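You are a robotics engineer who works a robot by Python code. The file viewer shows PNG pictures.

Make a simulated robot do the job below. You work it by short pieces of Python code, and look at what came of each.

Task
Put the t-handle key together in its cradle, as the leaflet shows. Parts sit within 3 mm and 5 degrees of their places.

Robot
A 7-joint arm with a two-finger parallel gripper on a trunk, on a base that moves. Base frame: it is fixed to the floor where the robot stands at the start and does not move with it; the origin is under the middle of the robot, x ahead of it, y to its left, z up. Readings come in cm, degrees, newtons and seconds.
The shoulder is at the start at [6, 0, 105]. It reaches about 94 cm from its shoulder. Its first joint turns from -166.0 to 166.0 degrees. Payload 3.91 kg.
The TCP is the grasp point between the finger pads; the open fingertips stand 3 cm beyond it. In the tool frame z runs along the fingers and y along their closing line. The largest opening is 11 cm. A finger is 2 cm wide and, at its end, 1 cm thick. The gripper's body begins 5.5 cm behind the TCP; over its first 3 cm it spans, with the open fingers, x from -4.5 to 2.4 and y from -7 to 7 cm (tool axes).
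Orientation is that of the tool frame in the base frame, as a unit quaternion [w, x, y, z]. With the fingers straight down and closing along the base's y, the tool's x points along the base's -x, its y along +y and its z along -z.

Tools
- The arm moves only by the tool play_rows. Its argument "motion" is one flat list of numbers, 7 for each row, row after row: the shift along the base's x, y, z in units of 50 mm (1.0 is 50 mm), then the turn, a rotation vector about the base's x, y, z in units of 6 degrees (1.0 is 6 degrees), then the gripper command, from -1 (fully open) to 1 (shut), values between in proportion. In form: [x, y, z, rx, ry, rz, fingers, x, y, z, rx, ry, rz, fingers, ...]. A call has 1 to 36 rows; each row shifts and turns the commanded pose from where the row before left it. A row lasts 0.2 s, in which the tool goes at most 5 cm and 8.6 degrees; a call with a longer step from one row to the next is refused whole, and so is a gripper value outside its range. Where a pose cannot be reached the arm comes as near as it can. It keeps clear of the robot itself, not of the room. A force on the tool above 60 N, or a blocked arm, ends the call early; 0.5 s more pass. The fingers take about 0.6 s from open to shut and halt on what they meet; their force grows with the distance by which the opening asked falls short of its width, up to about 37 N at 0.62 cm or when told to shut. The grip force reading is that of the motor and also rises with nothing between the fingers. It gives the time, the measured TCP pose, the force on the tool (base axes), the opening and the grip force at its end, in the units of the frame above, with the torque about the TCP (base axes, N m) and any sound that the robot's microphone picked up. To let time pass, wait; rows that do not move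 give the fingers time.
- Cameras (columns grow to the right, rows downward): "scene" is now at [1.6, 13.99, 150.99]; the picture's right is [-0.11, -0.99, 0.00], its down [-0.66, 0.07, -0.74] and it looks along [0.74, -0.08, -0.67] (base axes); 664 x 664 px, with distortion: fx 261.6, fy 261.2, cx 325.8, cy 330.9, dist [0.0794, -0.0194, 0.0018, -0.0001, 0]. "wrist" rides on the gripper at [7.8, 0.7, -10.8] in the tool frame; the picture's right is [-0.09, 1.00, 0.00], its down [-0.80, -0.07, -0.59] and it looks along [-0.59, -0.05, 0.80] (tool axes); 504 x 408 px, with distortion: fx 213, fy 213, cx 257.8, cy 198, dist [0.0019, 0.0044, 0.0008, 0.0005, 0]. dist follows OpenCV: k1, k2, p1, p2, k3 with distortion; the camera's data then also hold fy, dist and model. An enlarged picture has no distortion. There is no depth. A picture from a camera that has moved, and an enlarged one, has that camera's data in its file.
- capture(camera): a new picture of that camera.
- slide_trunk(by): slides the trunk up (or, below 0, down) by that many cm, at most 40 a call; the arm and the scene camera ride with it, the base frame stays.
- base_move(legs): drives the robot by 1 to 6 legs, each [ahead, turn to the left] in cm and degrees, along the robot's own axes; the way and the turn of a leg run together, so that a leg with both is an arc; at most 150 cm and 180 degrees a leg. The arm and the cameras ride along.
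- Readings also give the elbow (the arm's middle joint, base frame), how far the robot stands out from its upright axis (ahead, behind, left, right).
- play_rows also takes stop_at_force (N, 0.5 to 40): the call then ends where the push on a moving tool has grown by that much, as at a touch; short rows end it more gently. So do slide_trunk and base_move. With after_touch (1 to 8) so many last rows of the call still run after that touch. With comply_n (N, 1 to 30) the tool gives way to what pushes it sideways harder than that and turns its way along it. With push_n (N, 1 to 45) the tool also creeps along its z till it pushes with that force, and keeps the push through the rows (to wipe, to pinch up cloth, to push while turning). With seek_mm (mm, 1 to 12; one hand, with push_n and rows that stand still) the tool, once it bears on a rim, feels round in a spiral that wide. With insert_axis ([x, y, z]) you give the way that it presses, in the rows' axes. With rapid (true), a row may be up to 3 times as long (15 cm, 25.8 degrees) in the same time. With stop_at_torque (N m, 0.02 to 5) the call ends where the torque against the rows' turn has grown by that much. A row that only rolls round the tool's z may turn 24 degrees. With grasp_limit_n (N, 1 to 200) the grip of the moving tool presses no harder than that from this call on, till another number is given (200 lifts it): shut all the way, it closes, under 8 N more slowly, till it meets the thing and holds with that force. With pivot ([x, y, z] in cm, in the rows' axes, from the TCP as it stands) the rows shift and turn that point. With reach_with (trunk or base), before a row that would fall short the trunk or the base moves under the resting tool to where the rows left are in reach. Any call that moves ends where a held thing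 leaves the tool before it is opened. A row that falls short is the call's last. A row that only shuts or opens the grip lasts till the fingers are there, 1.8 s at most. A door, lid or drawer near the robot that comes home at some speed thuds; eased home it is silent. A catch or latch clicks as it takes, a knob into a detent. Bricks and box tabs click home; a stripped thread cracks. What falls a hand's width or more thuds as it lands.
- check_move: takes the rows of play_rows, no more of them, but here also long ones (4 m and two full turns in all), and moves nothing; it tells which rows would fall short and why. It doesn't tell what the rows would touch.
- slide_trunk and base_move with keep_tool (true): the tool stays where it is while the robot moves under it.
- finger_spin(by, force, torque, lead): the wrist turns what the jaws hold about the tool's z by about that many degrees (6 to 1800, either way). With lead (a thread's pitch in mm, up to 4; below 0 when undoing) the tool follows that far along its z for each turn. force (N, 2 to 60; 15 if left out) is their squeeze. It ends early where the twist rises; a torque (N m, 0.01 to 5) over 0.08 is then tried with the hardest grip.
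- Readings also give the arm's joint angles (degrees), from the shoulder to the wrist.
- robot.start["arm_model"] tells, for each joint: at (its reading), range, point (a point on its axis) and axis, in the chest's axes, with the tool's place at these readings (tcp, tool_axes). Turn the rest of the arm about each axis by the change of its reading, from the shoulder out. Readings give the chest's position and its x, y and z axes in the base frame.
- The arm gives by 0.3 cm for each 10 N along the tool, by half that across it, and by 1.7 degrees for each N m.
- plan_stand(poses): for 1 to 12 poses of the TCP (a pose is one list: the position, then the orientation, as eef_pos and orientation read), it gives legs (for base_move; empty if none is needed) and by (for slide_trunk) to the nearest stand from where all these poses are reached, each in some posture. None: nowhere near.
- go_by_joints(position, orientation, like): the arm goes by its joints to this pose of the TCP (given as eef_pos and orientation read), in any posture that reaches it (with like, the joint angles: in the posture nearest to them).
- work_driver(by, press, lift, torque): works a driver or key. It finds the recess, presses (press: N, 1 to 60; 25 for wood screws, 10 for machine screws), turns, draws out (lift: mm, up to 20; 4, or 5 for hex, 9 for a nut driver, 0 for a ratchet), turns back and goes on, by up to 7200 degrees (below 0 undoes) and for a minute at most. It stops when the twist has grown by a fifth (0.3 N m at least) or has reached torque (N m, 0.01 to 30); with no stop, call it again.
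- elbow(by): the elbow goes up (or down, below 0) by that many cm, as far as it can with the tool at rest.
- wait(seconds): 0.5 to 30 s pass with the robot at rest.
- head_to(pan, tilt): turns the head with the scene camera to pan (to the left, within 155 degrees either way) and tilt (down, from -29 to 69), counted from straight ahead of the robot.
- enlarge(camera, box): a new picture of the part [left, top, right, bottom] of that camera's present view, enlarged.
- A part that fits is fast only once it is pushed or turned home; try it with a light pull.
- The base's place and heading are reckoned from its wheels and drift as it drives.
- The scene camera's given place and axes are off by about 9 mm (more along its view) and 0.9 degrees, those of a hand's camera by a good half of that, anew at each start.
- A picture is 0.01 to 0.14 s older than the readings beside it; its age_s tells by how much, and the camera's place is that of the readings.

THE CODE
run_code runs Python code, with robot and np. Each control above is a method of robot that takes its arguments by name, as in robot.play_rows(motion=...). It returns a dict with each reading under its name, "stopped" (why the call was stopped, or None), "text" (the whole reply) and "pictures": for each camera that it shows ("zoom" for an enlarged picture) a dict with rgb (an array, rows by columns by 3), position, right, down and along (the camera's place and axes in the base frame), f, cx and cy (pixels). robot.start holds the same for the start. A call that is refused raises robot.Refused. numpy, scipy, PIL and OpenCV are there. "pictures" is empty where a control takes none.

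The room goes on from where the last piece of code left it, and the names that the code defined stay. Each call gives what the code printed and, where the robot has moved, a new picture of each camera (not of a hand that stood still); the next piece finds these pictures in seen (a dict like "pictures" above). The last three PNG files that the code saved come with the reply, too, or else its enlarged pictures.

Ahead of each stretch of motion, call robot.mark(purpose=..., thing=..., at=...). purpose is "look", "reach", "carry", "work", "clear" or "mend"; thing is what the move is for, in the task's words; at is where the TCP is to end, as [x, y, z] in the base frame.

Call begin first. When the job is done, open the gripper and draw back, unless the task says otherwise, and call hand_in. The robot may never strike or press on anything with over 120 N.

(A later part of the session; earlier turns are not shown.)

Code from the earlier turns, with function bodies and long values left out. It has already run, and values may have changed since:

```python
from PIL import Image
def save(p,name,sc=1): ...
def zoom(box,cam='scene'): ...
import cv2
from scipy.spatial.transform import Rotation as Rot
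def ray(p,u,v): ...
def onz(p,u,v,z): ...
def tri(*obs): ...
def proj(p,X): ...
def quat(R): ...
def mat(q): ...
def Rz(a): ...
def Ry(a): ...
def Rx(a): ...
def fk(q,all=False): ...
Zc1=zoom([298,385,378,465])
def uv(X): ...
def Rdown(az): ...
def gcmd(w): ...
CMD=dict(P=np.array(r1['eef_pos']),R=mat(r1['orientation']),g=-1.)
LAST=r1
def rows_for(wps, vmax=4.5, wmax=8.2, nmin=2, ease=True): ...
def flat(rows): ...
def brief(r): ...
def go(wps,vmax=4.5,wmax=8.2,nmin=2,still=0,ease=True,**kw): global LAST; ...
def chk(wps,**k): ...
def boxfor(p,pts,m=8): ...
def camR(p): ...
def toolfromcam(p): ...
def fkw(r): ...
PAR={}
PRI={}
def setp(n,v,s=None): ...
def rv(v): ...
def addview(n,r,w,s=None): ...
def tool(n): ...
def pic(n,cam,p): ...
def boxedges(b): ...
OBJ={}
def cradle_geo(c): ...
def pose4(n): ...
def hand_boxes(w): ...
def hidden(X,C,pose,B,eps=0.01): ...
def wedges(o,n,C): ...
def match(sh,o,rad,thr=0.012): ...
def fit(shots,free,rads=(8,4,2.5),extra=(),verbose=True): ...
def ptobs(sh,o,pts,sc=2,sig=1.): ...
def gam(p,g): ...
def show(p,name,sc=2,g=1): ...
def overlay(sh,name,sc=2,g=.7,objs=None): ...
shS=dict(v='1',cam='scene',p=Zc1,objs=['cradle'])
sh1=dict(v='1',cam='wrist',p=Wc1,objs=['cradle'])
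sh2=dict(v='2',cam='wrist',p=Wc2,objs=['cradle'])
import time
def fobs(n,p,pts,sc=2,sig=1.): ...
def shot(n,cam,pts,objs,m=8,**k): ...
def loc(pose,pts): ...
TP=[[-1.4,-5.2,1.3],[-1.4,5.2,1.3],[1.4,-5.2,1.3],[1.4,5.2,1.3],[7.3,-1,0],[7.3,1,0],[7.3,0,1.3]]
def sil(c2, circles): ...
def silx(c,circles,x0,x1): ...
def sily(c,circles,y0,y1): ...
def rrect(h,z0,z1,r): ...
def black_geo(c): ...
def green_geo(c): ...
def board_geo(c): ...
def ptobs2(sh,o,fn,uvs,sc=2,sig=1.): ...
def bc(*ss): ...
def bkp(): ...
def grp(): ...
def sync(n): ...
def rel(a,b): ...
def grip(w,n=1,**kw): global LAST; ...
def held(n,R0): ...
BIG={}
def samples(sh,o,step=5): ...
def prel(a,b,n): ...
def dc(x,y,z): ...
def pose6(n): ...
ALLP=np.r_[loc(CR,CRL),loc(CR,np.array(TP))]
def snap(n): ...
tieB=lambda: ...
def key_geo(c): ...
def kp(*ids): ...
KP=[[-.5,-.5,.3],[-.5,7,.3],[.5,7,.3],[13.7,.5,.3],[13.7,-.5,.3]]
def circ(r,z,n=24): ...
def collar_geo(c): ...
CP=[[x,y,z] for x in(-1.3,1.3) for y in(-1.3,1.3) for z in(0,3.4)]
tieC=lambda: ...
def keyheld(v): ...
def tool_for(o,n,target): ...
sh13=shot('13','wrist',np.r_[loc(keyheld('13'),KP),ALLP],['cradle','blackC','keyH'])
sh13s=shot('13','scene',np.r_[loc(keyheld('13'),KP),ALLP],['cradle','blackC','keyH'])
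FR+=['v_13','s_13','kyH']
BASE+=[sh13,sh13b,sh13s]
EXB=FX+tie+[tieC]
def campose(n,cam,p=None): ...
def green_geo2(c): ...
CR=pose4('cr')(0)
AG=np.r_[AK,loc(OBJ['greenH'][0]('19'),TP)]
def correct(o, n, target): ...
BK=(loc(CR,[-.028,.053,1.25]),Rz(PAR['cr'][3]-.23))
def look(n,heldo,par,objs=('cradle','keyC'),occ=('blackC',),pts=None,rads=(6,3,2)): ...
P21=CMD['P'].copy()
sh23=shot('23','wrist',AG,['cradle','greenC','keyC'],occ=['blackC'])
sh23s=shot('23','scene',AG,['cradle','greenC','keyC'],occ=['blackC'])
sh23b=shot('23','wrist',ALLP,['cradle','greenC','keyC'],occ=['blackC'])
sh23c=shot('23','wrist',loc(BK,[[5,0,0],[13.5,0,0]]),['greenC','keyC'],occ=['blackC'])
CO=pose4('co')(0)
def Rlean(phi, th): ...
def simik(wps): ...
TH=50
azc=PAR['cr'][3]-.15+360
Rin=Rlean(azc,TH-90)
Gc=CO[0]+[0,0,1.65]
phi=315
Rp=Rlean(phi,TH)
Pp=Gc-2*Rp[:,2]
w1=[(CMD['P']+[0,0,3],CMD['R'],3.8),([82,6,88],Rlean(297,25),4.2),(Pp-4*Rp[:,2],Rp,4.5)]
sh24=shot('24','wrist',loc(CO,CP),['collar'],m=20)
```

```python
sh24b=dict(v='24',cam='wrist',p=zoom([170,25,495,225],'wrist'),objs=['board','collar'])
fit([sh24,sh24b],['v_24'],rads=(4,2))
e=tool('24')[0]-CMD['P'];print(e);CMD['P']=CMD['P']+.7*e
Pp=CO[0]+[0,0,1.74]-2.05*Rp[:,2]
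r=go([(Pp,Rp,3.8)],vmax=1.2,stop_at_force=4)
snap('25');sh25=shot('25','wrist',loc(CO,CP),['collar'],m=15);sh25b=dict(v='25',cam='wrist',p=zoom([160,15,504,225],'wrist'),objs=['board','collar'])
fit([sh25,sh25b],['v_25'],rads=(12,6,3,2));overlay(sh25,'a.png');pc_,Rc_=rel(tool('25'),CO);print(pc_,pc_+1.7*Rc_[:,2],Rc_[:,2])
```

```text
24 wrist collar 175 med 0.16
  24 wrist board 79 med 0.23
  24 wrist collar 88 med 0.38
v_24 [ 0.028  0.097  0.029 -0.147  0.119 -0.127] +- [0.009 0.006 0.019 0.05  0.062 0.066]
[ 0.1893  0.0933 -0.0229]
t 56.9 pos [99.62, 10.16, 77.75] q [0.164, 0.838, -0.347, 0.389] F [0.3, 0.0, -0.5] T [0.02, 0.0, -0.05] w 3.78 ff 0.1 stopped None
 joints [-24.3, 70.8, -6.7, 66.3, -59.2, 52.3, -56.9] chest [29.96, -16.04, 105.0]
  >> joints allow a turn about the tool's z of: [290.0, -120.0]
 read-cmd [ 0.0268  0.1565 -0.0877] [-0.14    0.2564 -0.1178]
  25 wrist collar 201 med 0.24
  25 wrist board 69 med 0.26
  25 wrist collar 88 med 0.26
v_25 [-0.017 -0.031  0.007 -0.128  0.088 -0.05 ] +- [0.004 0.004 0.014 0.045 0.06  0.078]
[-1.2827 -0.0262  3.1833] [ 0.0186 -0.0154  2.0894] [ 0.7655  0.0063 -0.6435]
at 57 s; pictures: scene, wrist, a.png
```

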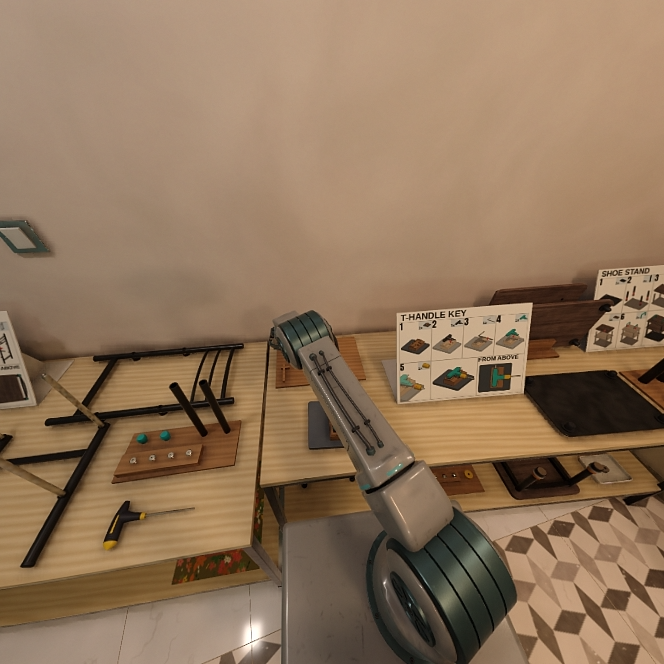

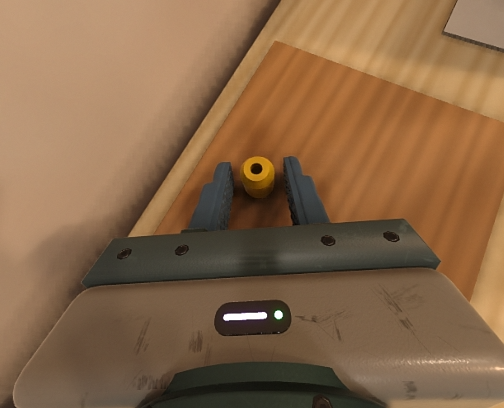

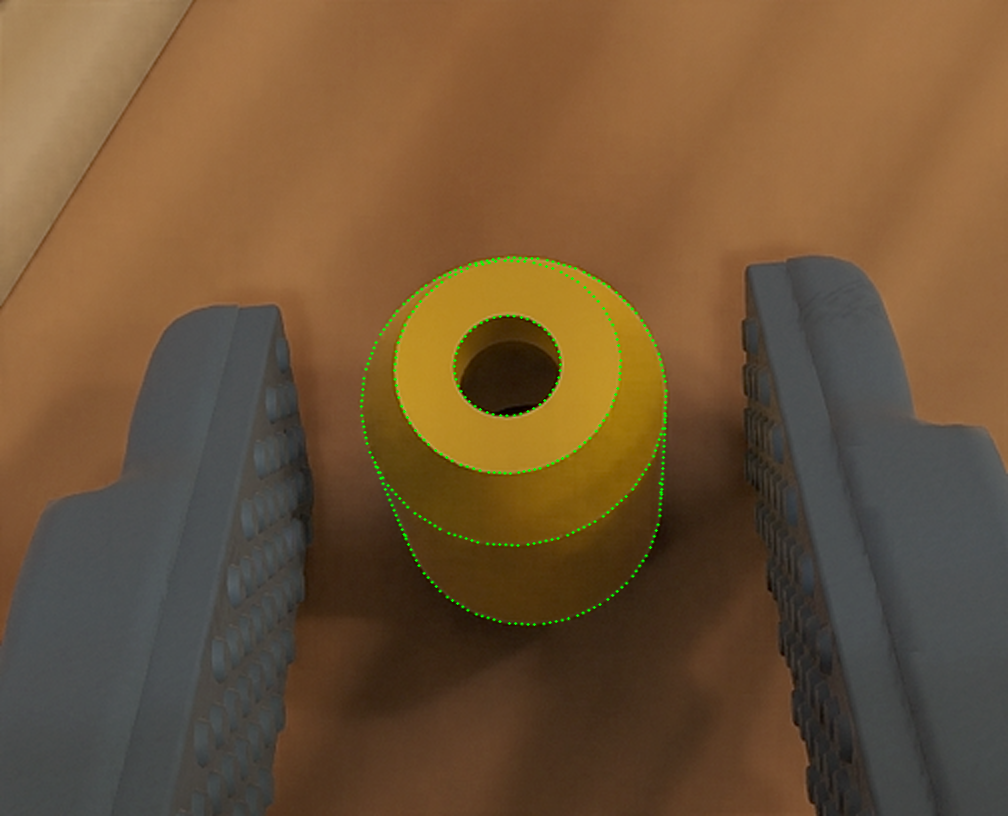

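```python
r=grip(0)
snap('26');RC0=Rc_.copy();PC0=pc_+1.7*Rc_[:,2]
def colheld(v):
    P,R=tool(v);d=PAR['coH'];Q=RC0@rv([d[3],d[4],0]);return P+R@(PC0+d[:3]-1.7*Q[:,2]),R@Q
setp('coH',np.zeros(5),[.1,.1,.1,1,1]);OBJ['collarH']=(colheld,collar_geo)
sh26=shot('26','wrist',loc(CO,CP),['collarH'],m=15);fit([sh26],['coH'],rads=(6,3,2));overlay(sh26,'a.png')
def colrel(n):
    p,R=rel(tool(n),colheld(n));return p,R[:,2]
print(colrel('26'))
def tool_for_collar(n,base,axis,R0):
    p,a=colrel(n);w=R0@a;c=np.cross(w,axis);R=Rot.from_rotvec(c/max(np.linalg.norm(c),1e-9)*np.arctan2(np.linalg.norm(c),w@axis)).as_matrix()@R0;return base-R@p,R
KC=OBJ['keyC'][0](0);AX=KC[1][:,0]
Pin,Rin2=tool_for_collar('26',loc(KC,[14.6,0,0]),AX,Rin);print(Pin)
w2=[(CMD['P']+[-.5,0,4],Rp),([84,3,87],Rlean(295,22)),([74,-10,86.5],Rlean(282,-18)),(Pin+dc(.6,0,2),Rlean(azc,-37)),(Pin,Rin2)]
chk(w2)
LB=np.array([79.13,-18.25,74.04]);LT=np.array([93.5,-14.7,100.44]);LV=Rz(-77)[:,0]
LP=np.array([LB+(LT-LB)*a+LV*b for a in np.linspace(0,1,30) for b in np.linspace(0,42,40)])
def clear(wps):
    Q=simik(wps);C=np.array(LAST['chest axes']).T;c=np.array(LAST['chest position']);out=[]
    for q in Q:
        p,R,pts=fk(q,True);S=[(p+R@np.array(x),rr) for x,rr in[((8,.6,-12),3),((0,5,-8),3.5),((0,-5,-8),3.5),((0,0,-14),6),((0,0,-20.5),7),((0,0,2),2.5)]]+[(pts[5]+(pts[3]-pts[5])*t,7) for t in(.25,.5,.75,1)]
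        out.append(min(np.linalg.norm(LP-(C@x+c),axis=1).min()-rr for x,rr in S))
    print('leaflet clearance',np.round(out,1))
clear(w2)
```

```text
t 57.5 pos [99.57, 10.14, 77.72] q [0.164, 0.838, -0.347, 0.389] F [0.3, 0.3, 0.8] T [0.01, 0.0, -0.03] w 2.28 ff 37.3 stopped None
 joints [-24.3, 70.8, -6.7, 66.4, -59.3, 52.3, -56.8] chest [29.96, -16.03, 105.0]
  >> mean force: [-0.16, -0.05, 0.13]
  >> joints allow a turn about the tool's z of: [290.0, -120.0]
 read-cmd [-0.0232  0.1365 -0.1177] [-0.14    0.2564 -0.1178]
  26 wrist collarH 159 med 0.21
coH [ 0.063  0.015 -0.073 -0.21  -0.097] +- [0.011 0.003 0.017 0.104 0.106]
(array([-1.2151, -0.0087,  3.1154]), array([ 0.763 ,  0.005 , -0.6464]))
[ 73.0359 -16.065   80.7546]
16 rows every row is in reach
leaflet clearance [24.2 23.6 22.3 19.7 17.4 15.3 13.2 11.3 10.1  9.7  9.   7.1  5.6  5.1  4.2  3.4]
at 57 s; pictures: scene, wrist, a.png
```

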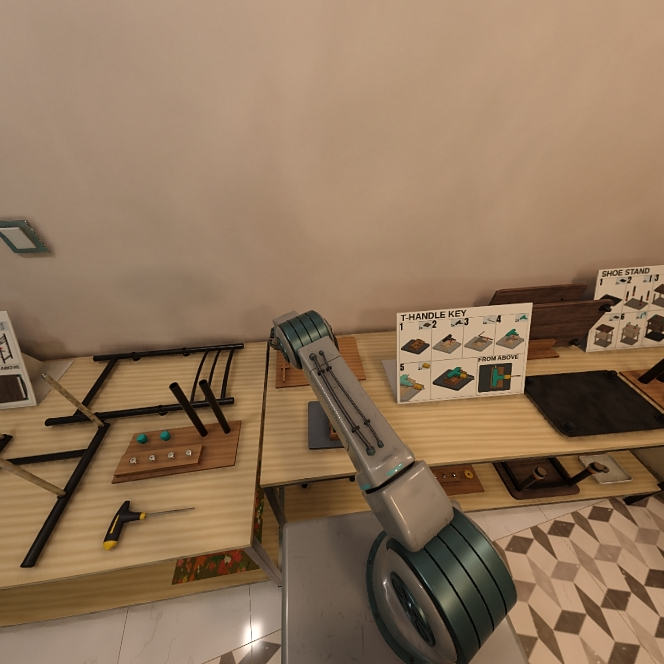

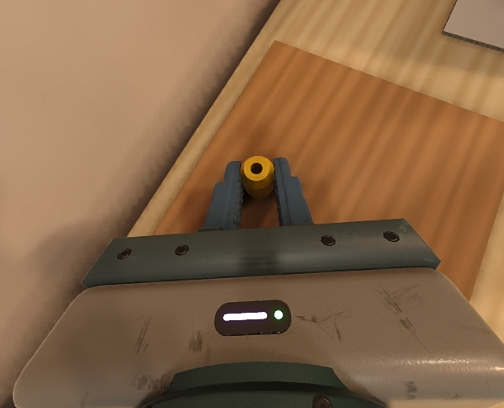

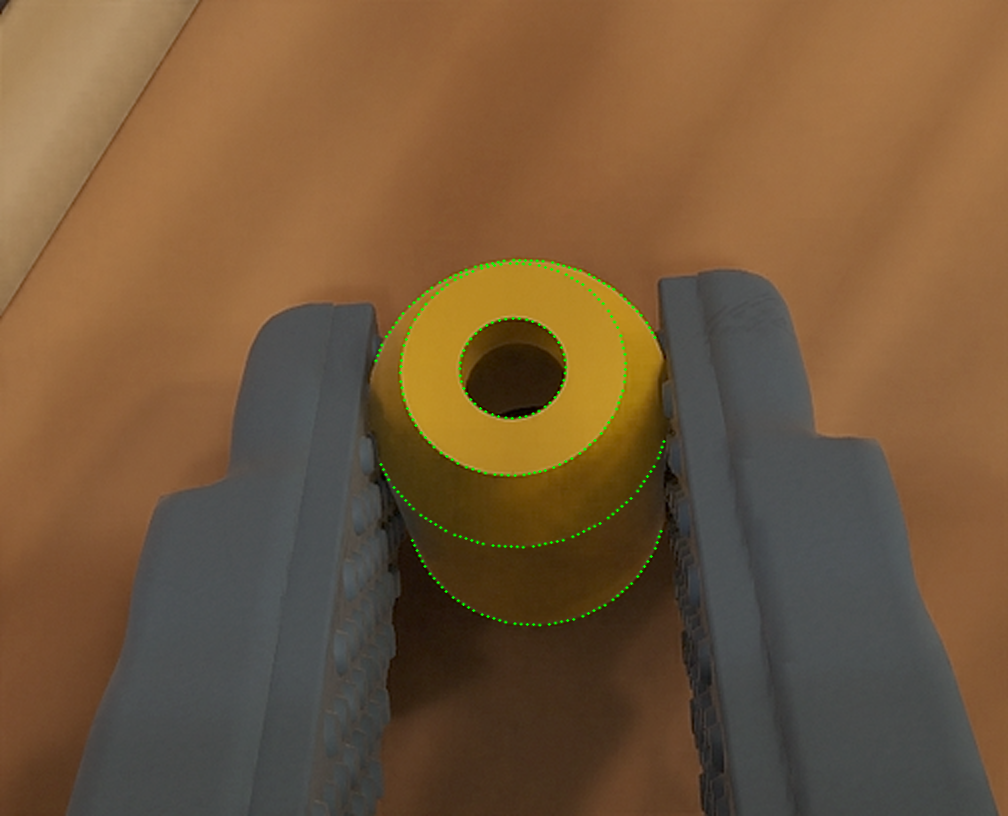

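```python
setp('coH',np.zeros(5),[.012,.1,.012,.3,.3])
Pend,_=tool_for_collar('26',loc(KC,[5,0,0]),AX,Rin)
robot.mark(purpose='carry',thing='yellow collar',at=[float(x) for x in Pin])
r=go(w2,vmax=4,wmax=7)
snap('27');CH=colheld('27')
sh27=shot('27','wrist',np.r_[ALLP,loc(KC,KP),loc(CH,CP),loc(KC,TP)],['cradle','greenC','keyC','collarH'],occ=['blackC'])
sh27s=shot('27','scene',np.r_[ALLP,loc(KC,KP),loc(CH,CP)],['cradle','greenC','keyC','collarH'],occ=['blackC'])
overlay(sh27,'a.png',2,.6);overlay(sh27s,'b.png',1.5,.6);show(sh27['p'],'c.png',2,.6)
```

```text
t 61.5 pos [72.95, -16.24, 80.72] q [-0.22, 0.719, -0.604, -0.263] F [0.4, 0.4, 0.1] T [-0.01, -0.01, -0.03] w 2.27 ff 37.1 stopped None
 joints [69.0, 55.6, 42.6, 120.6, -0.5, 35.7, -120.3] chest [29.94, -16.06, 105.0]
  >> joints allow a turn about the tool's z of: [350.0, -110.0]
 read-cmd [-0.0859 -0.175  -0.0346] [-0.176   0.0475 -0.1923]
at 61 s; pictures: scene, wrist, a.png, b.png, c.png
```

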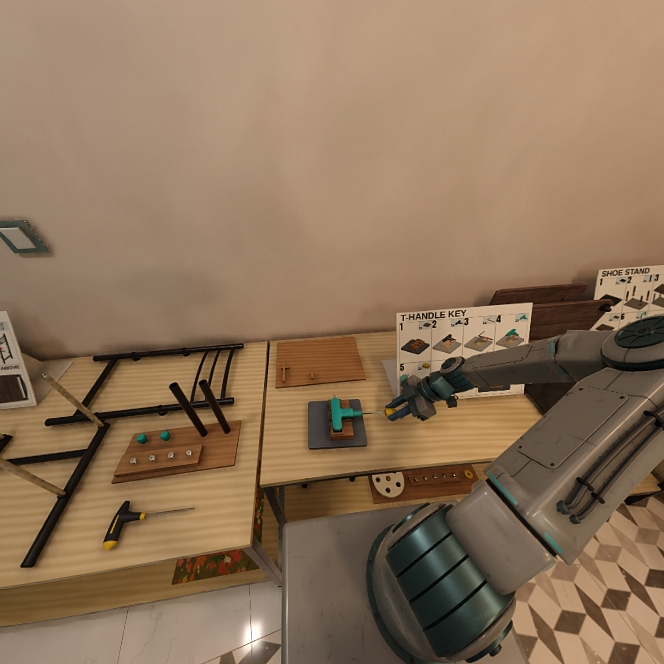

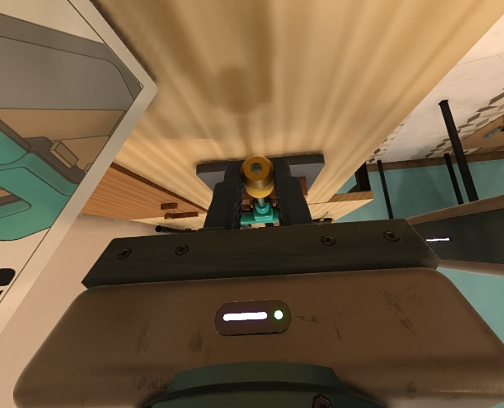

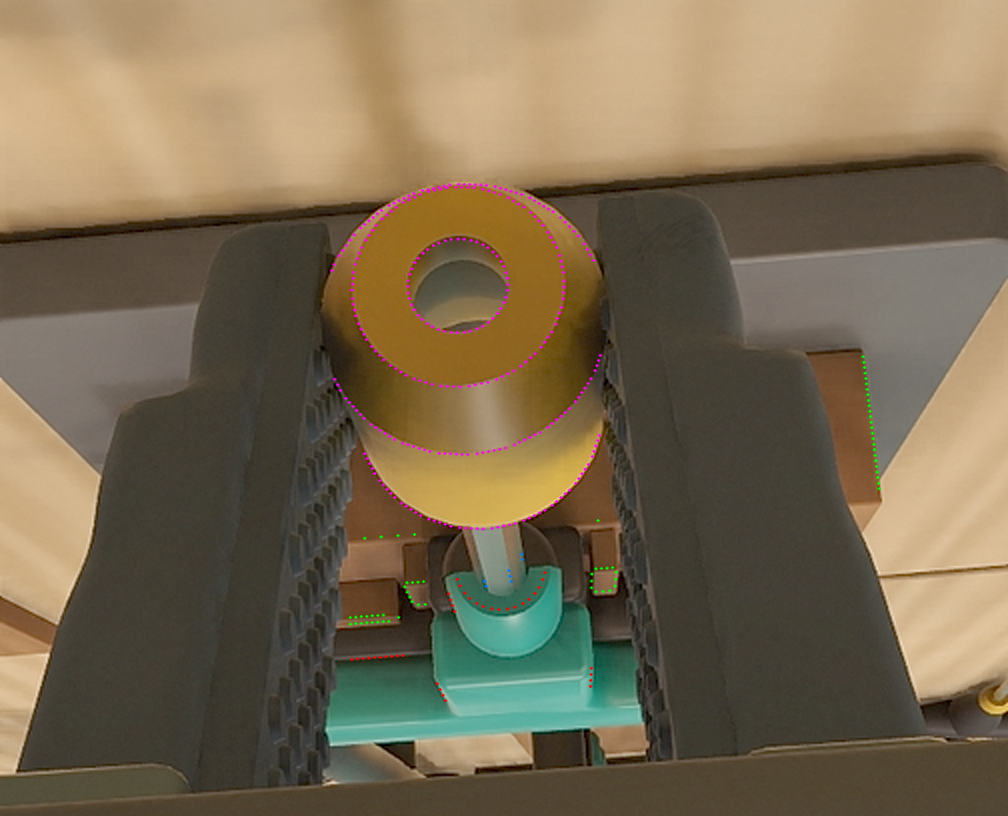

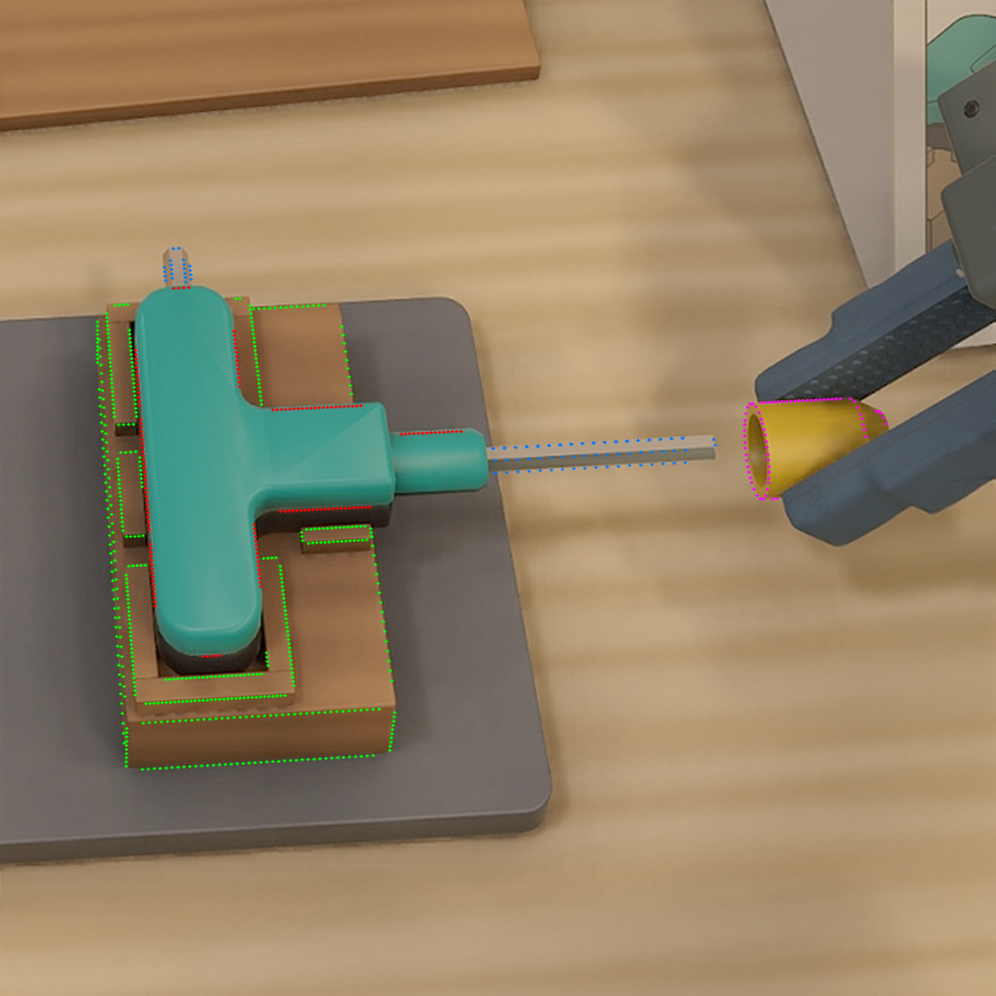

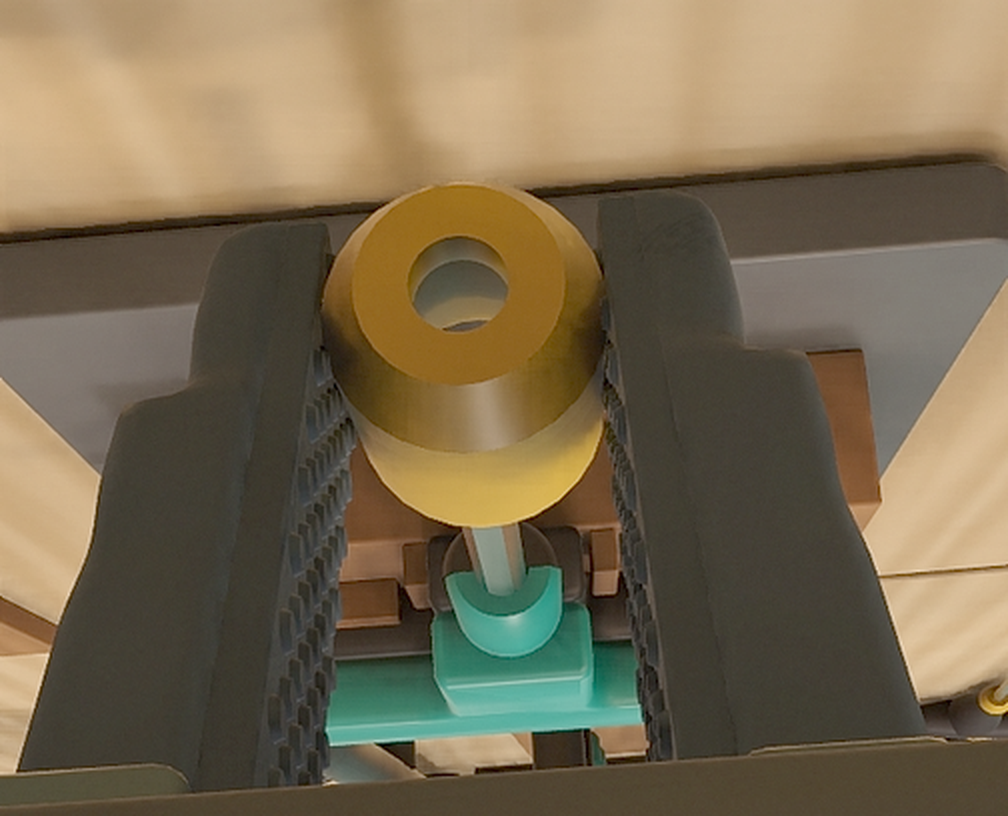

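```python
q=pic('1','scene',Zc1)
pp=np.array([(onz(q,u/1.5,v/1.5,CR[0][2]-2.5)-CR[0])@CR[1] for u,v in[(126,500),(818,470),(500,762),(250,211)]]);print(pp)
setp('pl',[pp[0,0],pp[1,0],pp[2,1],pp[3,1],1.3],.5)
def plate_geo(c):
    x0,x1,y0,y1,t=PAR['pl'];z1=-PAR['crd'][13];z0=z1-t;E=[]
    for z in(z1,z0): E+=[((x0+1,y,z),(x1-1,y,z)) for y in(y0,y1)]+[((x,y0+1,z),(x,y1-1,z)) for x in(x0,x1)]
    return E,[(x0,x1,y0,y1,z0,z1)]
OBJ['plate']=(pose4('cr'),plate_geo)
def key_out(c):
    h,L,S,e=PAR['kd'];rc=h/np.cos(np.pi/6);hx=[(rc*np.cos(t),rc*np.sin(t),0) for t in np.arange(6)*np.pi/3];E=[]
    for a,b in((7.6,10.5),(10.5,L)): E+=[((a,s*rc/2,h),(b,s*rc/2,h)) for s in(1,-1)]+silx(c,hx,a,b)
    E+=[((s*rc/2,5.1,h),(s*rc/2,S,h)) for s in(1,-1)]+sily(c,hx,5.1,S)+[((L,-rc/2,h),(L,rc/2,h)),((-rc/2,S,h),(rc/2,S,h))]
    return E,[]
OBJ['keyC']=(pose6('kyC'),key_out)
BIG['collarH']=[(-r_*np.cos(a),r_*np.cos(a),-r_*np.sin(a),r_*np.sin(a),-.03,z_) for a in np.radians([15,30,45,60,75]) for r_,z_ in((1.3,2.7),(1.05,3.35))]
OB=['cradle','plate','greenC','keyC','collarH'];sh27['objs']=OB;sh27s['objs']=OB
sh27b=dict(v='27',cam='wrist',p=zoom([70,135,335,235],'wrist'),objs=['cradle','plate','board'],occ=['blackC','greenC','collarH','keyC'],mask=[(0,0,90,500)])
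sh27c=shot('27','wrist',loc(CH,CP),OB,m=15,occ=['blackC'])
for s in(shS,sh1,sh2,sh23,sh23s,sh13,sh13s): s['objs']=s['objs']+['plate']
fit([shS,sh1,sh2,sh23,sh23s,sh13],['pl'],rads=(6,3,2))
fit([sh27,sh27b,sh27c,sh27s],['v_27','s_27','coH'],rads=(4,3,2));
def colin(n,o='keyC'):
    p,R=rel(OBJ[o][0](n),colheld(n));print('collar in',o,'base',p,'hole',p+2.6*R[:,2],'axis deg (y,z)',np.degrees(R[1:,2]));return p,R[:,2]
colin('27')
BASE+=[sh23,sh23s,sh23b,sh23c,sh24,sh24b,sh25,sh25b,sh27,sh27b,sh27c,sh27s];FR+=['v_23','s_23','grC','kyC','v_24','v_25','v_27','s_27','coH','pl','gt']
setp('coH',PAR['coH'],[.04,.1,.04,.3,.3]);PRI['kyC']=(np.array([0,.06,1.24,0,0,-.1]),np.array([.1,.1,.03,.4,.2,1]))
t0=time.time();fit(BASE,FR,rads=(2.5,),extra=EXB);print(time.time()-t0);colin('27');colin('27','greenC')
overlay(sh27b,'a.png',2,.6)
```

```text
[[-8.4932 -0.5204 -2.5   ]
 [ 8.5177 -0.7729 -2.5   ]
 [ 0.0397 -7.4916 -2.5   ]
 [-5.1694  7.4066 -2.5   ]]
  1 scene cradle 510 med 0.25
  1 scene plate 188 med 0.25
  1 wrist cradle 372 med 0.00
  1 wrist plate 170 med 0.49
  2 wrist cradle 433 med 0.25
  2 wrist plate 91 med 0.01
  23 wrist cradle 136 med 0.25
  23 wrist greenC 56 med 0.25
  23 wrist keyC 151 med 0.25
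  23 wrist plate 135 med 0.75
  23 scene cradle 344 med 0.25
  23 scene greenC 48 med 0.25
  23 scene keyC 146 med 0.25
  23 scene plate 104 med 0.27
  13 wrist cradle 209 med 0.25
  13 wrist blackC 145 med 0.50
  13 wrist keyH 280 med 0.00
  13 wrist plate 78 med 0.75
pl [-8.504  8.487 -7.501  7.44   1.178] +- [0.007 0.003 0.004 0.006 0.012]
  27 wrist cradle 43 med 0.76
  27 wrist plate 65 med 0.49
  27 wrist greenC 16 med 0.47
  27 wrist keyC 20 med 0.02
  27 wrist collarH 159 med 0.26
  27 wrist cradle 24 med 0.37
  27 wrist plate 48 med 0.78
  27 wrist board 107 med 0.22
  27 wrist cradle 43 med 0.77
  27 wrist plate 56 med 0.36
  27 wrist greenC 16 med 0.23
  27 wrist keyC 21 med 0.03
  27 wrist collarH 167 med 0.26
  27 scene cradle 359 med 0.24
  27 scene plate 129 med 0.26
  27 scene greenC 90 med 0.27
  27 scene keyC 136 med 0.24
  27 scene collarH 46 med 0.48
v_27 [ 0.015 -0.014 -0.03   0.118  0.084 -0.008] +- [0.008 0.011 0.011 0.039 0.032 0.038]
s_27 [-0.043 -0.003 -0.004] +- [0.006 0.003 0.009]
coH [ 0.025  0.013 -0.016 -0.188  0.132] +- [0.005 0.002 0.008 0.074 0.078]
collar in keyC base [14.6466 -0.1656  0.0019] hole [17.2466 -0.1687 -0.0065] axis deg (y,z) [-0.0687 -0.1859]
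  1 scene cradle 515 med 0.23
  1 scene plate 188 med 0.17
  1 wrist cradle 372 med 0.17
  1 wrist plate 170 med 0.28
  2 wrist cradle 433 med 0.18
  2 wrist plate 91 med 0.08
  3 wrist black 293 med 0.20
  3 wrist green 163 med 0.16
  1 scene black 136 med 0.15
  1 scene green 59 med 0.27
  1 scene board 197 med 0.25
  1 scene collar 89 med 0.22
  3 wrist board 55 med 0.18
  4 wrist black 267 med 0.23
  6 wrist cradle 216 med 0.23
  6 wrist blackH 207 med 0.25
  6 scene cradle 398 med 0.26
  6 scene blackH 48 med 0.24
  8 wrist cradle 221 med 0.21
  8 wrist blackC 226 med 0.29
  8 scene cradle 347 med 0.24
  8 scene blackC 47 med 0.49
  9 wrist key 325 med 0.19
  9 wrist green 160 med 0.12
  9 wrist collar 108 med 0.22
  9 wrist cradle 192 med 0.39
  9 wrist blackC 7 med 0.54
  8 scene key 292 med 0.25
  3 wrist key 36 med 0.25
  3 wrist collar 203 med 0.13
  13 wrist cradle 209 med 0.18
  13 wrist blackC 148 med 0.47
  13 wrist keyH 280 med 0.13
  13 wrist plate 78 med 0.24
  13 wrist cradle 178 med 0.21
  13 wrist blackC 183 med 0.58
  13 wrist keyH 250 med 0.13
  13 scene cradle 474 med 0.25
  13 scene blackC 151 med 0.33
  13 scene keyH 207 med 0.20
  13 scene plate 109 med 0.18
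  23 wrist cradle 136 med 0.20
  23 wrist greenC 56 med 0.22
  23 wrist keyC 151 med 0.21
  23 wrist plate 135 med 0.43
  23 scene cradle 346 med 0.27
  23 scene greenC 48 med 0.28
  23 scene keyC 146 med 0.24
  23 scene plate 104 med 0.19
  23 wrist cradle 199 med 0.24
  23 wrist greenC 97 med 0.14
  23 wrist keyC 54 med 0.14
  23 wrist greenC 22 med 0.05
  23 wrist keyC 222 med 0.16
  24 wrist collar 175 med 0.16
  24 wrist board 79 med 0.20
  24 wrist collar 89 med 0.46
  25 wrist collar 201 med 0.18
  25 wrist board 69 med 0.19
  25 wrist collar 89 med 0.28
  27 wrist cradle 43 med 0.42
  27 wrist plate 65 med 0.22
  27 wrist greenC 17 med 0.26
  27 wrist keyC 19 med 0.04
  27 wrist collarH 159 med 0.17
  27 wrist cradle 24 med 0.37
  27 wrist plate 48 med 0.58
  27 wrist board 107 med 0.08
  27 wrist cradle 44 med 0.42
  27 wrist plate 56 med 0.18
  27 wrist greenC 18 med 0.22
  27 wrist keyC 21 med 0.06
  27 wrist collarH 167 med 0.15
  27 scene cradle 367 med 0.26
  27 scene plate 130 med 0.13
  27 scene greenC 90 med 0.27
  27 scene keyC 136 med 0.22
  27 scene collarH 47 med 0.40
cr [ 69.958   1.241  77.939 -80.109] +- [0.021 0.02  0.029 0.05 ]
crd [1.38  5.075 0.587 0.748 1.278 0.387 2.615 4.403 2.011 1.198 2.195 4.487 5.785 2.535] +- [0.002 0.006 0.002 0.004 0.004 0.005 0.007 0.008 0.004 0.006 0.003 0.005 0.006 0.006]
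he [ 0.104 -0.095 -0.547 -0.383  0.267  0.046] +- [0.019 0.014 0.028 0.036 0.039 0.049]
sc [ 0.725  1.321 -0.533  0.252  0.5   -0.663] +- [0.064 0.066 0.084 0.032 0.033 0.05 ]
v_1 [ 0.079 -0.064  0.035  0.164  0.037  0.035] +- [0.042 0.038 0.041 0.054 0.059 0.048]
v_2 [0.038 0.109 0.037 0.042 0.036 0.028] +- [0.027 0.026 0.023 0.072 0.063 0.046]
v_3 [-0.041 -0.015 -0.044  0.033  0.029  0.061] +- [0.026 0.024 0.023 0.051 0.068 0.044]
fg [0.976 2.944 0.071] +- [0.008 0.032 0.012]
bd [94.744 10.058 74.745 13.1  ] +- [0.027 0.026 0.03  0.061]
bdd [10.966 15.993  0.712] +- [0.013 0.018 0.015]
bk [ 96.228  -0.043  75.95  163.121] +- [0.025 0.023 0.031 0.072]
gr [ 99.359  13.643  74.744 103.571] +- [0.03  0.028 0.031 0.075]
hd [1.313 4.99  1.21  4.984 7.496 0.801 1.205 0.364 0.267 0.3  ] +- [0.003 0.01  0.003 0.008 0.01  0.002 0.009 0.001 0.009 0.1  ]
v_4 [ 0.008  0.023 -0.002  0.009  0.011 -0.035] +- [0.027 0.024 0.027 0.091 0.092 0.067]
v_6 [ 0.046  0.087 -0.024 -0.111 -0.036  0.023] +- [0.023 0.024 0.021 0.083 0.079 0.054]
bkH [-2.842 -0.002  2.24  -0.627 -0.045 -0.009] +- [0.017 0.009 0.026 0.283 0.201 0.077]
v_8 [ 0.004 -0.019  0.064 -0.032 -0.067  0.049] +- [0.022 0.024 0.021 0.077 0.068 0.047]
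bkC [-0.041  0.046  1.269 -0.124  0.02  -0.151] +- [0.003 0.004 0.009 0.222 0.133 0.044]
s_6 [-0.003  0.033  0.   ] +- [0.006 0.003 0.01 ]
s_8 [-0.034  0.021  0.002] +- [0.006 0.003 0.01 ]
v_9 [ 0.068  0.052 -0.023  0.006  0.127 -0.057] +- [0.025 0.029 0.02  0.062 0.048 0.037]
ky [ 84.207  21.164  76.265 -76.941] +- [0.028 0.029 0.032 0.06 ]
kd [ 0.304 13.498  6.786  0.299] +- [0.001 0.017 0.014 0.007]
co [100.703   8.889  74.75   -0.   ] +- [0.029 0.027 0.03  0.01 ]
cd [1.202 3.297 2.593 0.85  0.403 0.82 ] +- [0.002 0.007 0.006 0.002 0.002 0.05 ]
v_13 [ 0.05   0.015  0.045 -0.186  0.157 -0.105] +- [0.023 0.027 0.021 0.069 0.064 0.041]
s_13 [-0.009  0.031 -0.002] +- [0.006 0.003 0.009]
kyH [ 8.616 -0.008  2.345  0.053  0.03   0.016] +- [0.017 0.007 0.023 0.293 0.185 0.058]
v_23 [ 0.02   0.046  0.02  -0.099  0.002  0.062] +- [0.022 0.024 0.02  0.071 0.06  0.043]
s_23 [-0.038  0.025 -0.005] +- [0.006 0.003 0.01 ]
grC [-0.014  0.075  1.29   0.224  0.206 -0.286] +- [0.004 0.008 0.01  0.208 0.169 0.072]
kyC [ 0.02   0.072  1.236 -0.463 -0.049 -0.001] +- [0.011 0.008 0.017 0.18  0.107 0.055]
v_24 [ 0.027  0.083  0.006 -0.064  0.099 -0.079] +- [0.03  0.028 0.028 0.061 0.066 0.069]
v_25 [-0.019 -0.036 -0.002 -0.046  0.118 -0.075] +- [0.031 0.028 0.026 0.058 0.063 0.075]
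v_27 [ 0.026  0.027 -0.019  0.067  0.109 -0.023] +- [0.025 0.03  0.025 0.053 0.049 0.05 ]
s_27 [-0.046  0.    -0.003] +- [0.006 0.004 0.01 ]
coH [ 0.038  0.013 -0.041 -0.312  0.055] +- [0.016 0.007 0.024 0.085 0.089]
pl [-8.496  8.489 -7.495  7.446  1.137] +- [0.011 0.009 0.008 0.009 0.006]
gt [0.657] +- [0.017]
31.06528949737549
collar in keyC base [14.651  -0.1659 -0.0066] hole [17.251  -0.169  -0.0094] axis deg (y,z) [-0.0679 -0.0618]
collar in greenC base [14.6861 -0.096   0.0066] hole [17.2861 -0.0862  0.0153] axis deg (y,z) [0.2171 0.1934]
at 61 s; pictures: a.png
```

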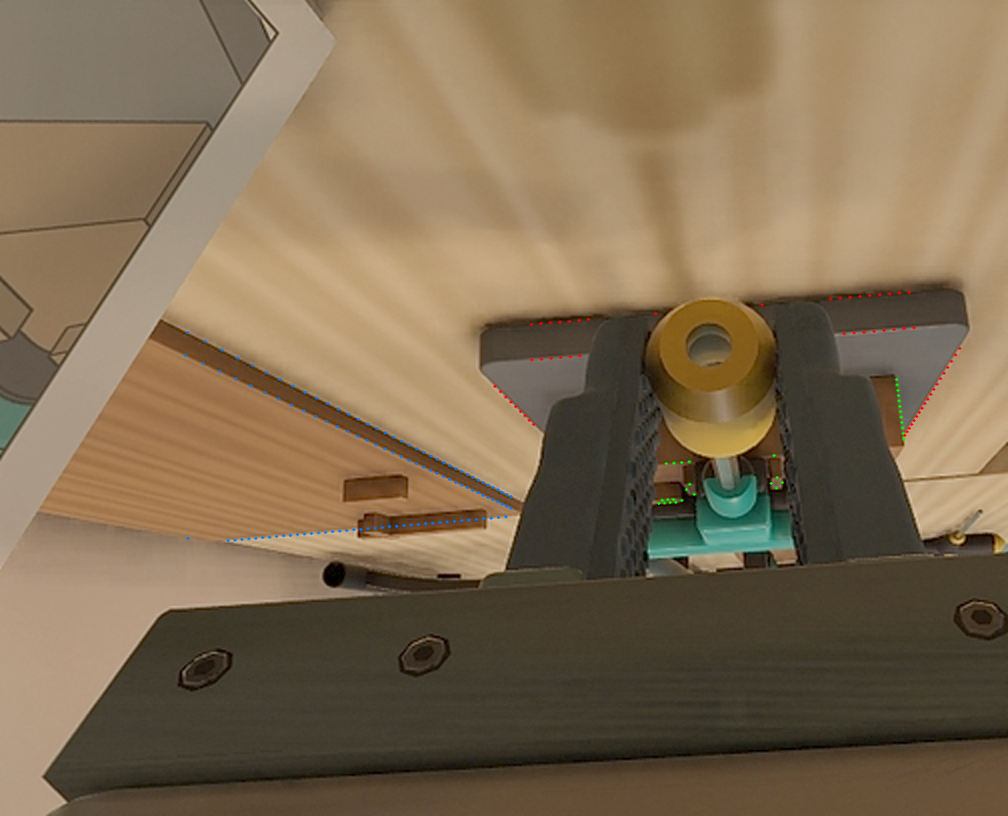

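```python
CR=pose4('cr')(0);KC=OBJ['keyC'][0](0);AX=KC[1][:,0]
robot.mark(purpose='work',thing='yellow collar',at=[float(x) for x in Pend])
p,a=colin('27');P0=CMD['P'].copy()
r=go([(P0+KC[1]@np.array([-1.2,-p[1],-p[2]]),CMD['R']),(P0+KC[1]@(np.array([11.3,0,0])-p),CMD['R'])],vmax=.5,stop_at_force=3)
def lookc(n,free=(),rads=(5,3,2)):
    snap(n);CH=colheld(n)
    a=shot(n,'wrist',np.r_[ALLP,loc(CH,CP),loc(CR,[[8.5,-7.5,-3.7],[8.5,7.5,-3.7]])],OB,occ=['blackC'])
    b=shot(n,'wrist',np.r_[loc(CH,CP),loc(KC,[[5,0,1.2]])],OB,m=8,occ=['blackC'])
    s=shot(n,'scene',np.r_[ALLP,loc(KC,KP),loc(CH,CP)],OB,occ=['blackC'])
    fit([a,b,s],['v_'+n,'s_'+n]+list(free),rads=rads,verbose=False);print('v',PAR['v_'+n],*[(f,PAR[f]) for f in free]);colin(n);colin(n,'greenC');return a,b,s
L28=lookc('28');overlay(L28[1],'a.png',2,.6);show(L28[1]['p'],'b.png',2,.6);overlay(L28[2],'c.png',1.5,.6)
```

```text
collar in keyC base [14.651  -0.1659 -0.0066] hole [17.251  -0.169  -0.0094] axis deg (y,z) [-0.0679 -0.0618]
t 63.7 pos [72.58, -12.81, 80.8] q [-0.222, 0.719, -0.602, -0.266] F [-0.5, 0.4, -0.2] T [0.0, 0.0, 0.0] w 2.27 ff 37.1 stopped None
 joints [66.3, 55.9, 43.7, 123.0, 0.4, 31.8, -118.1] chest [29.96, -16.06, 105.0]
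  >> joints allow a turn about the tool's z of: [350.0, -110.0]
 read-cmd [-0.0439 -0.0747  0.043 ] [ 0.2568  0.1063 -0.0118]
v [ 0.043   0.0241  0.0644 -0.0079  0.0494 -0.0153]
collar in keyC base [11.2559  0.0879  0.0092] hole [13.8558  0.0893 -0.0062] axis deg (y,z) [ 0.0316 -0.3373]
collar in greenC base [11.2898  0.141   0.0042] hole [13.8897  0.1552  0.0004] axis deg (y,z) [ 0.3133 -0.0833]
at 64 s; pictures: scene, wrist, a.png, b.png, c.png
```

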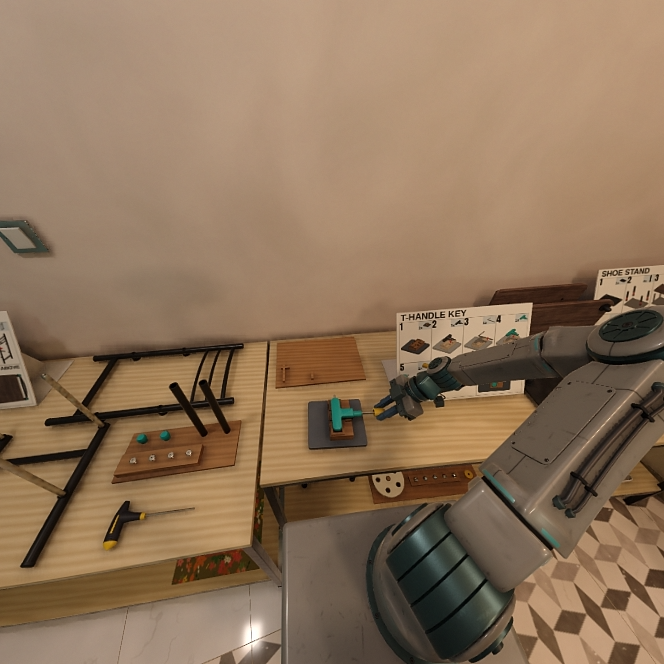

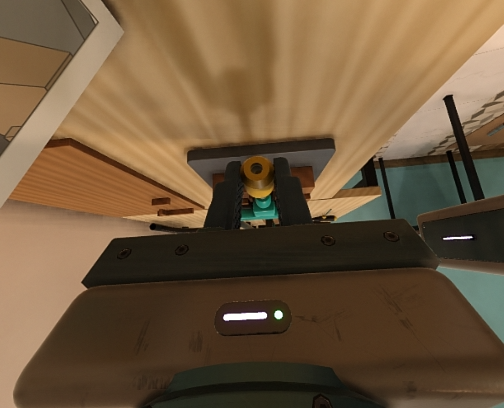

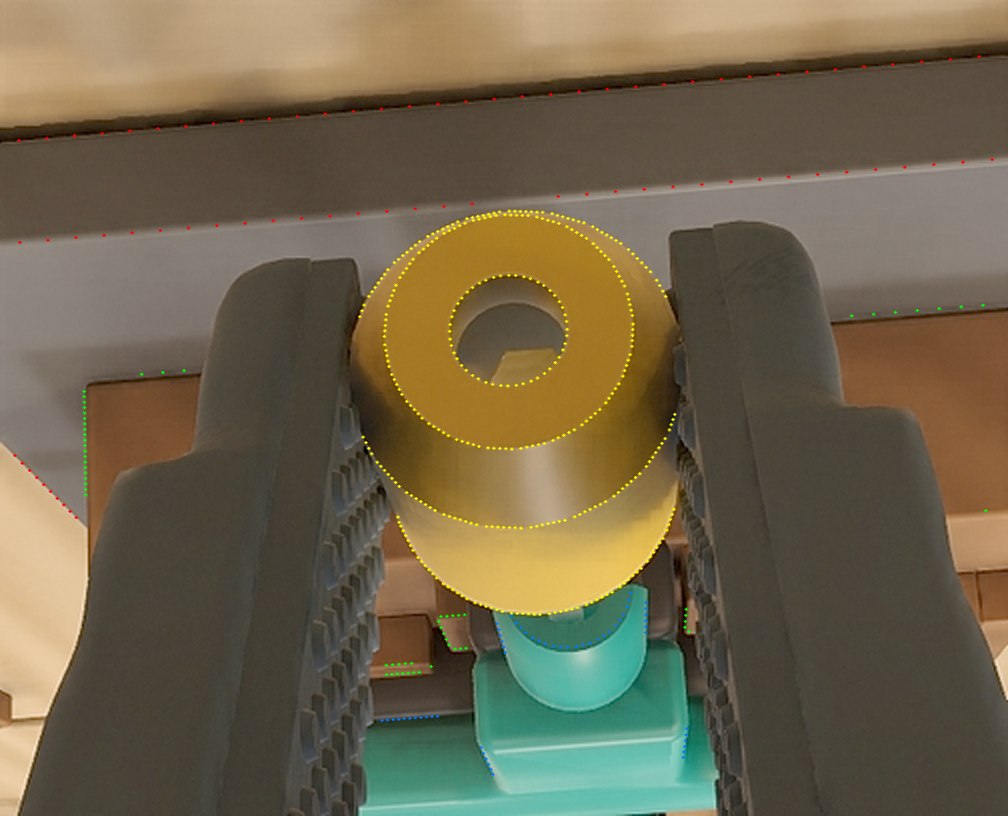

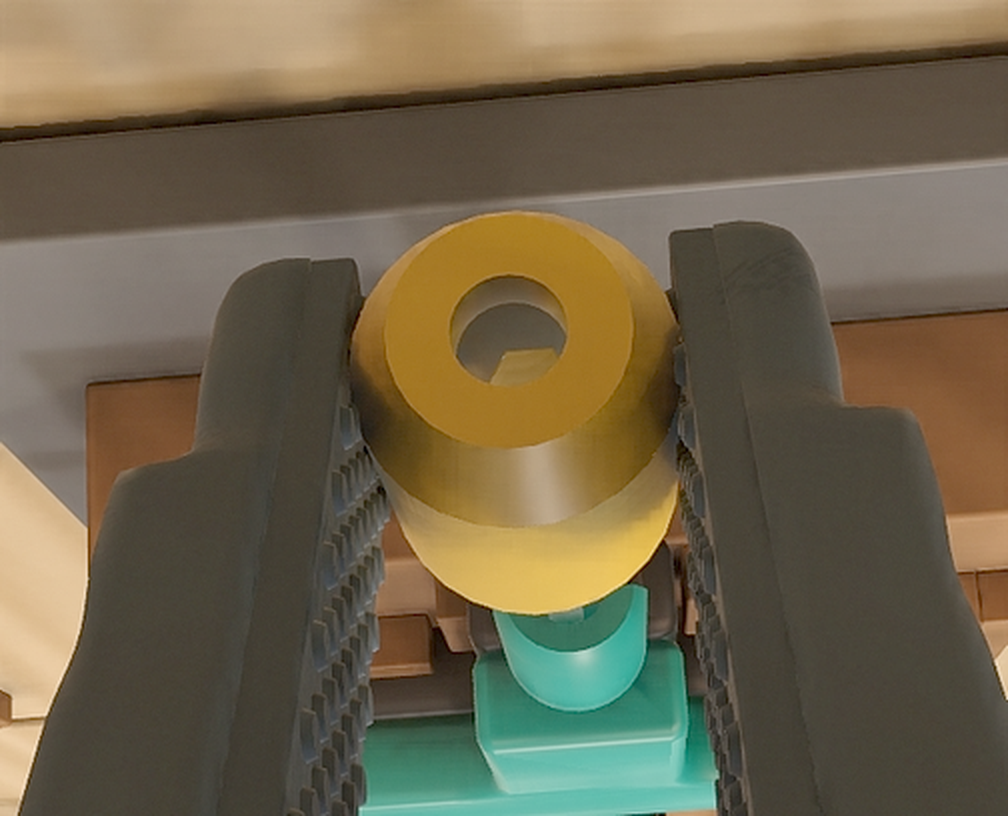

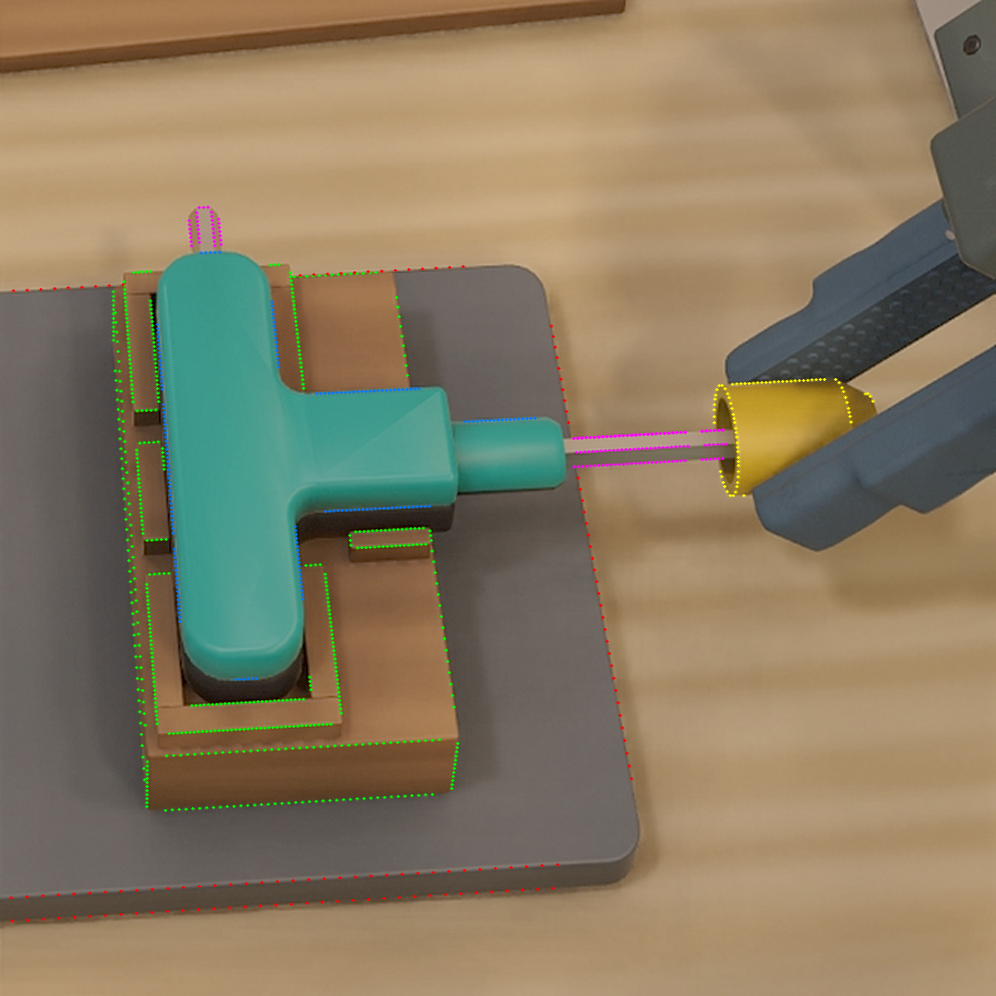

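```python
def tipcheck(n,sh,uvs):
    q=pic(n,'wrist',sh['p']);CH=colheld(n)
    print('model',proj(q,loc(KC,[[13.5,.173,-.3],[13.5,-.173,-.3]]))*2+.5)
    for u,v in uvs:
        o,d=ray(q,(u-.5)/2,(v-.5)/2);o=(o-KC[0])@KC[1];d=d@KC[1];print(o+d*(13.5-o[0])/d[0])
tipcheck('28',L28[1],[(505,351),(553,347)])
im=gam(L28[1]['p'],.7)[125:205,215:295];Image.fromarray(im).resize((800,800),Image.BICUBIC).save('a.png')
```

```text
model [[504.01   345.5125]
 [550.9478 342.0255]]
[13.5     0.168  -0.2568]
[13.5    -0.1858 -0.2602]
at 64 s; pictures: a.png
```

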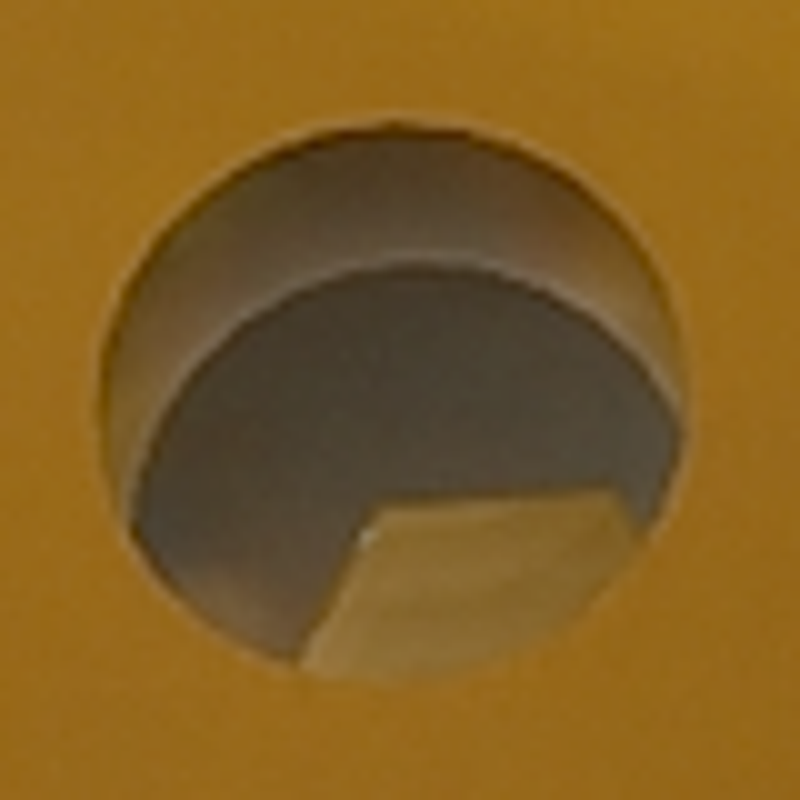

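```python
r=go([(CMD['P']+KC[1]@np.array([-.2,-.095,.035]),CMD['R'])],vmax=.15,still=1)
L29=lookc('29');tipcheck('29',L29[1],[])
def holecrop(n,sh,name):
    c=proj(pic(n,'wrist',sh['p']),loc(colheld(n),[[0,0,3.3]]))[0].astype(int);x0,y0=c[0]-40,c[1]-40;print('crop origin',x0,y0)
    im=cv2.resize(gam(sh['p'],.7)[y0:y0+80,x0:x0+80],(800,800),interpolation=cv2.INTER_CUBIC)
    # where the key's tip would be if it lay on the collar's axis
    p,R=rel(KC,colheld(n));ctr=p+R[:,2]*(13.5-p[0])/R[0,2]
    hx=[ctr+[0,.346*np.cos(t),.346*np.sin(t)] for t in np.arange(6)*np.pi/3]
    u=(proj(pic(n,'wrist',sh['p']),loc(KC,hx))-[x0,y0]+.5)*10-.5
    cv2.polylines(im,[u.round().astype(np.int32)],True,(0,255,0),1,cv2.LINE_AA);Image.fromarray(im).save(name)
holecrop('29',L29[1],'a.png')
```

```text
t 64.7 pos [72.44, -12.57, 80.88] q [-0.222, 0.719, -0.602, -0.266] F [-0.3, 0.1, -0.3] T [-0.02, -0.04, 0.01] w 2.27 ff 36.8 stopped None
 joints [66.2, 55.8, 43.8, 123.4, 0.5, 31.5, -118.0] chest [29.95, -16.05, 105.0]
  >> joints allow a turn about the tool's z of: [350.0, -110.0]
 read-cmd [-0.0562 -0.0155  0.0874] [ 0.2568  0.1063 -0.0118]
v [ 0.0124 -0.0025  0.0222 -0.0484  0.041  -0.0671]
collar in keyC base [11.0417 -0.0567  0.0799] hole [13.6417 -0.0566  0.0649] axis deg (y,z) [ 0.003  -0.3316]
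collar in greenC base [11.0761 -0.0038  0.0758] hole [13.676   0.0091  0.0723] axis deg (y,z) [ 0.2848 -0.0773]
model [[481.1922 331.1579]
 [529.2422 327.572 ]]
crop origin 213 126
at 65 s; pictures: scene, wrist, a.png
```

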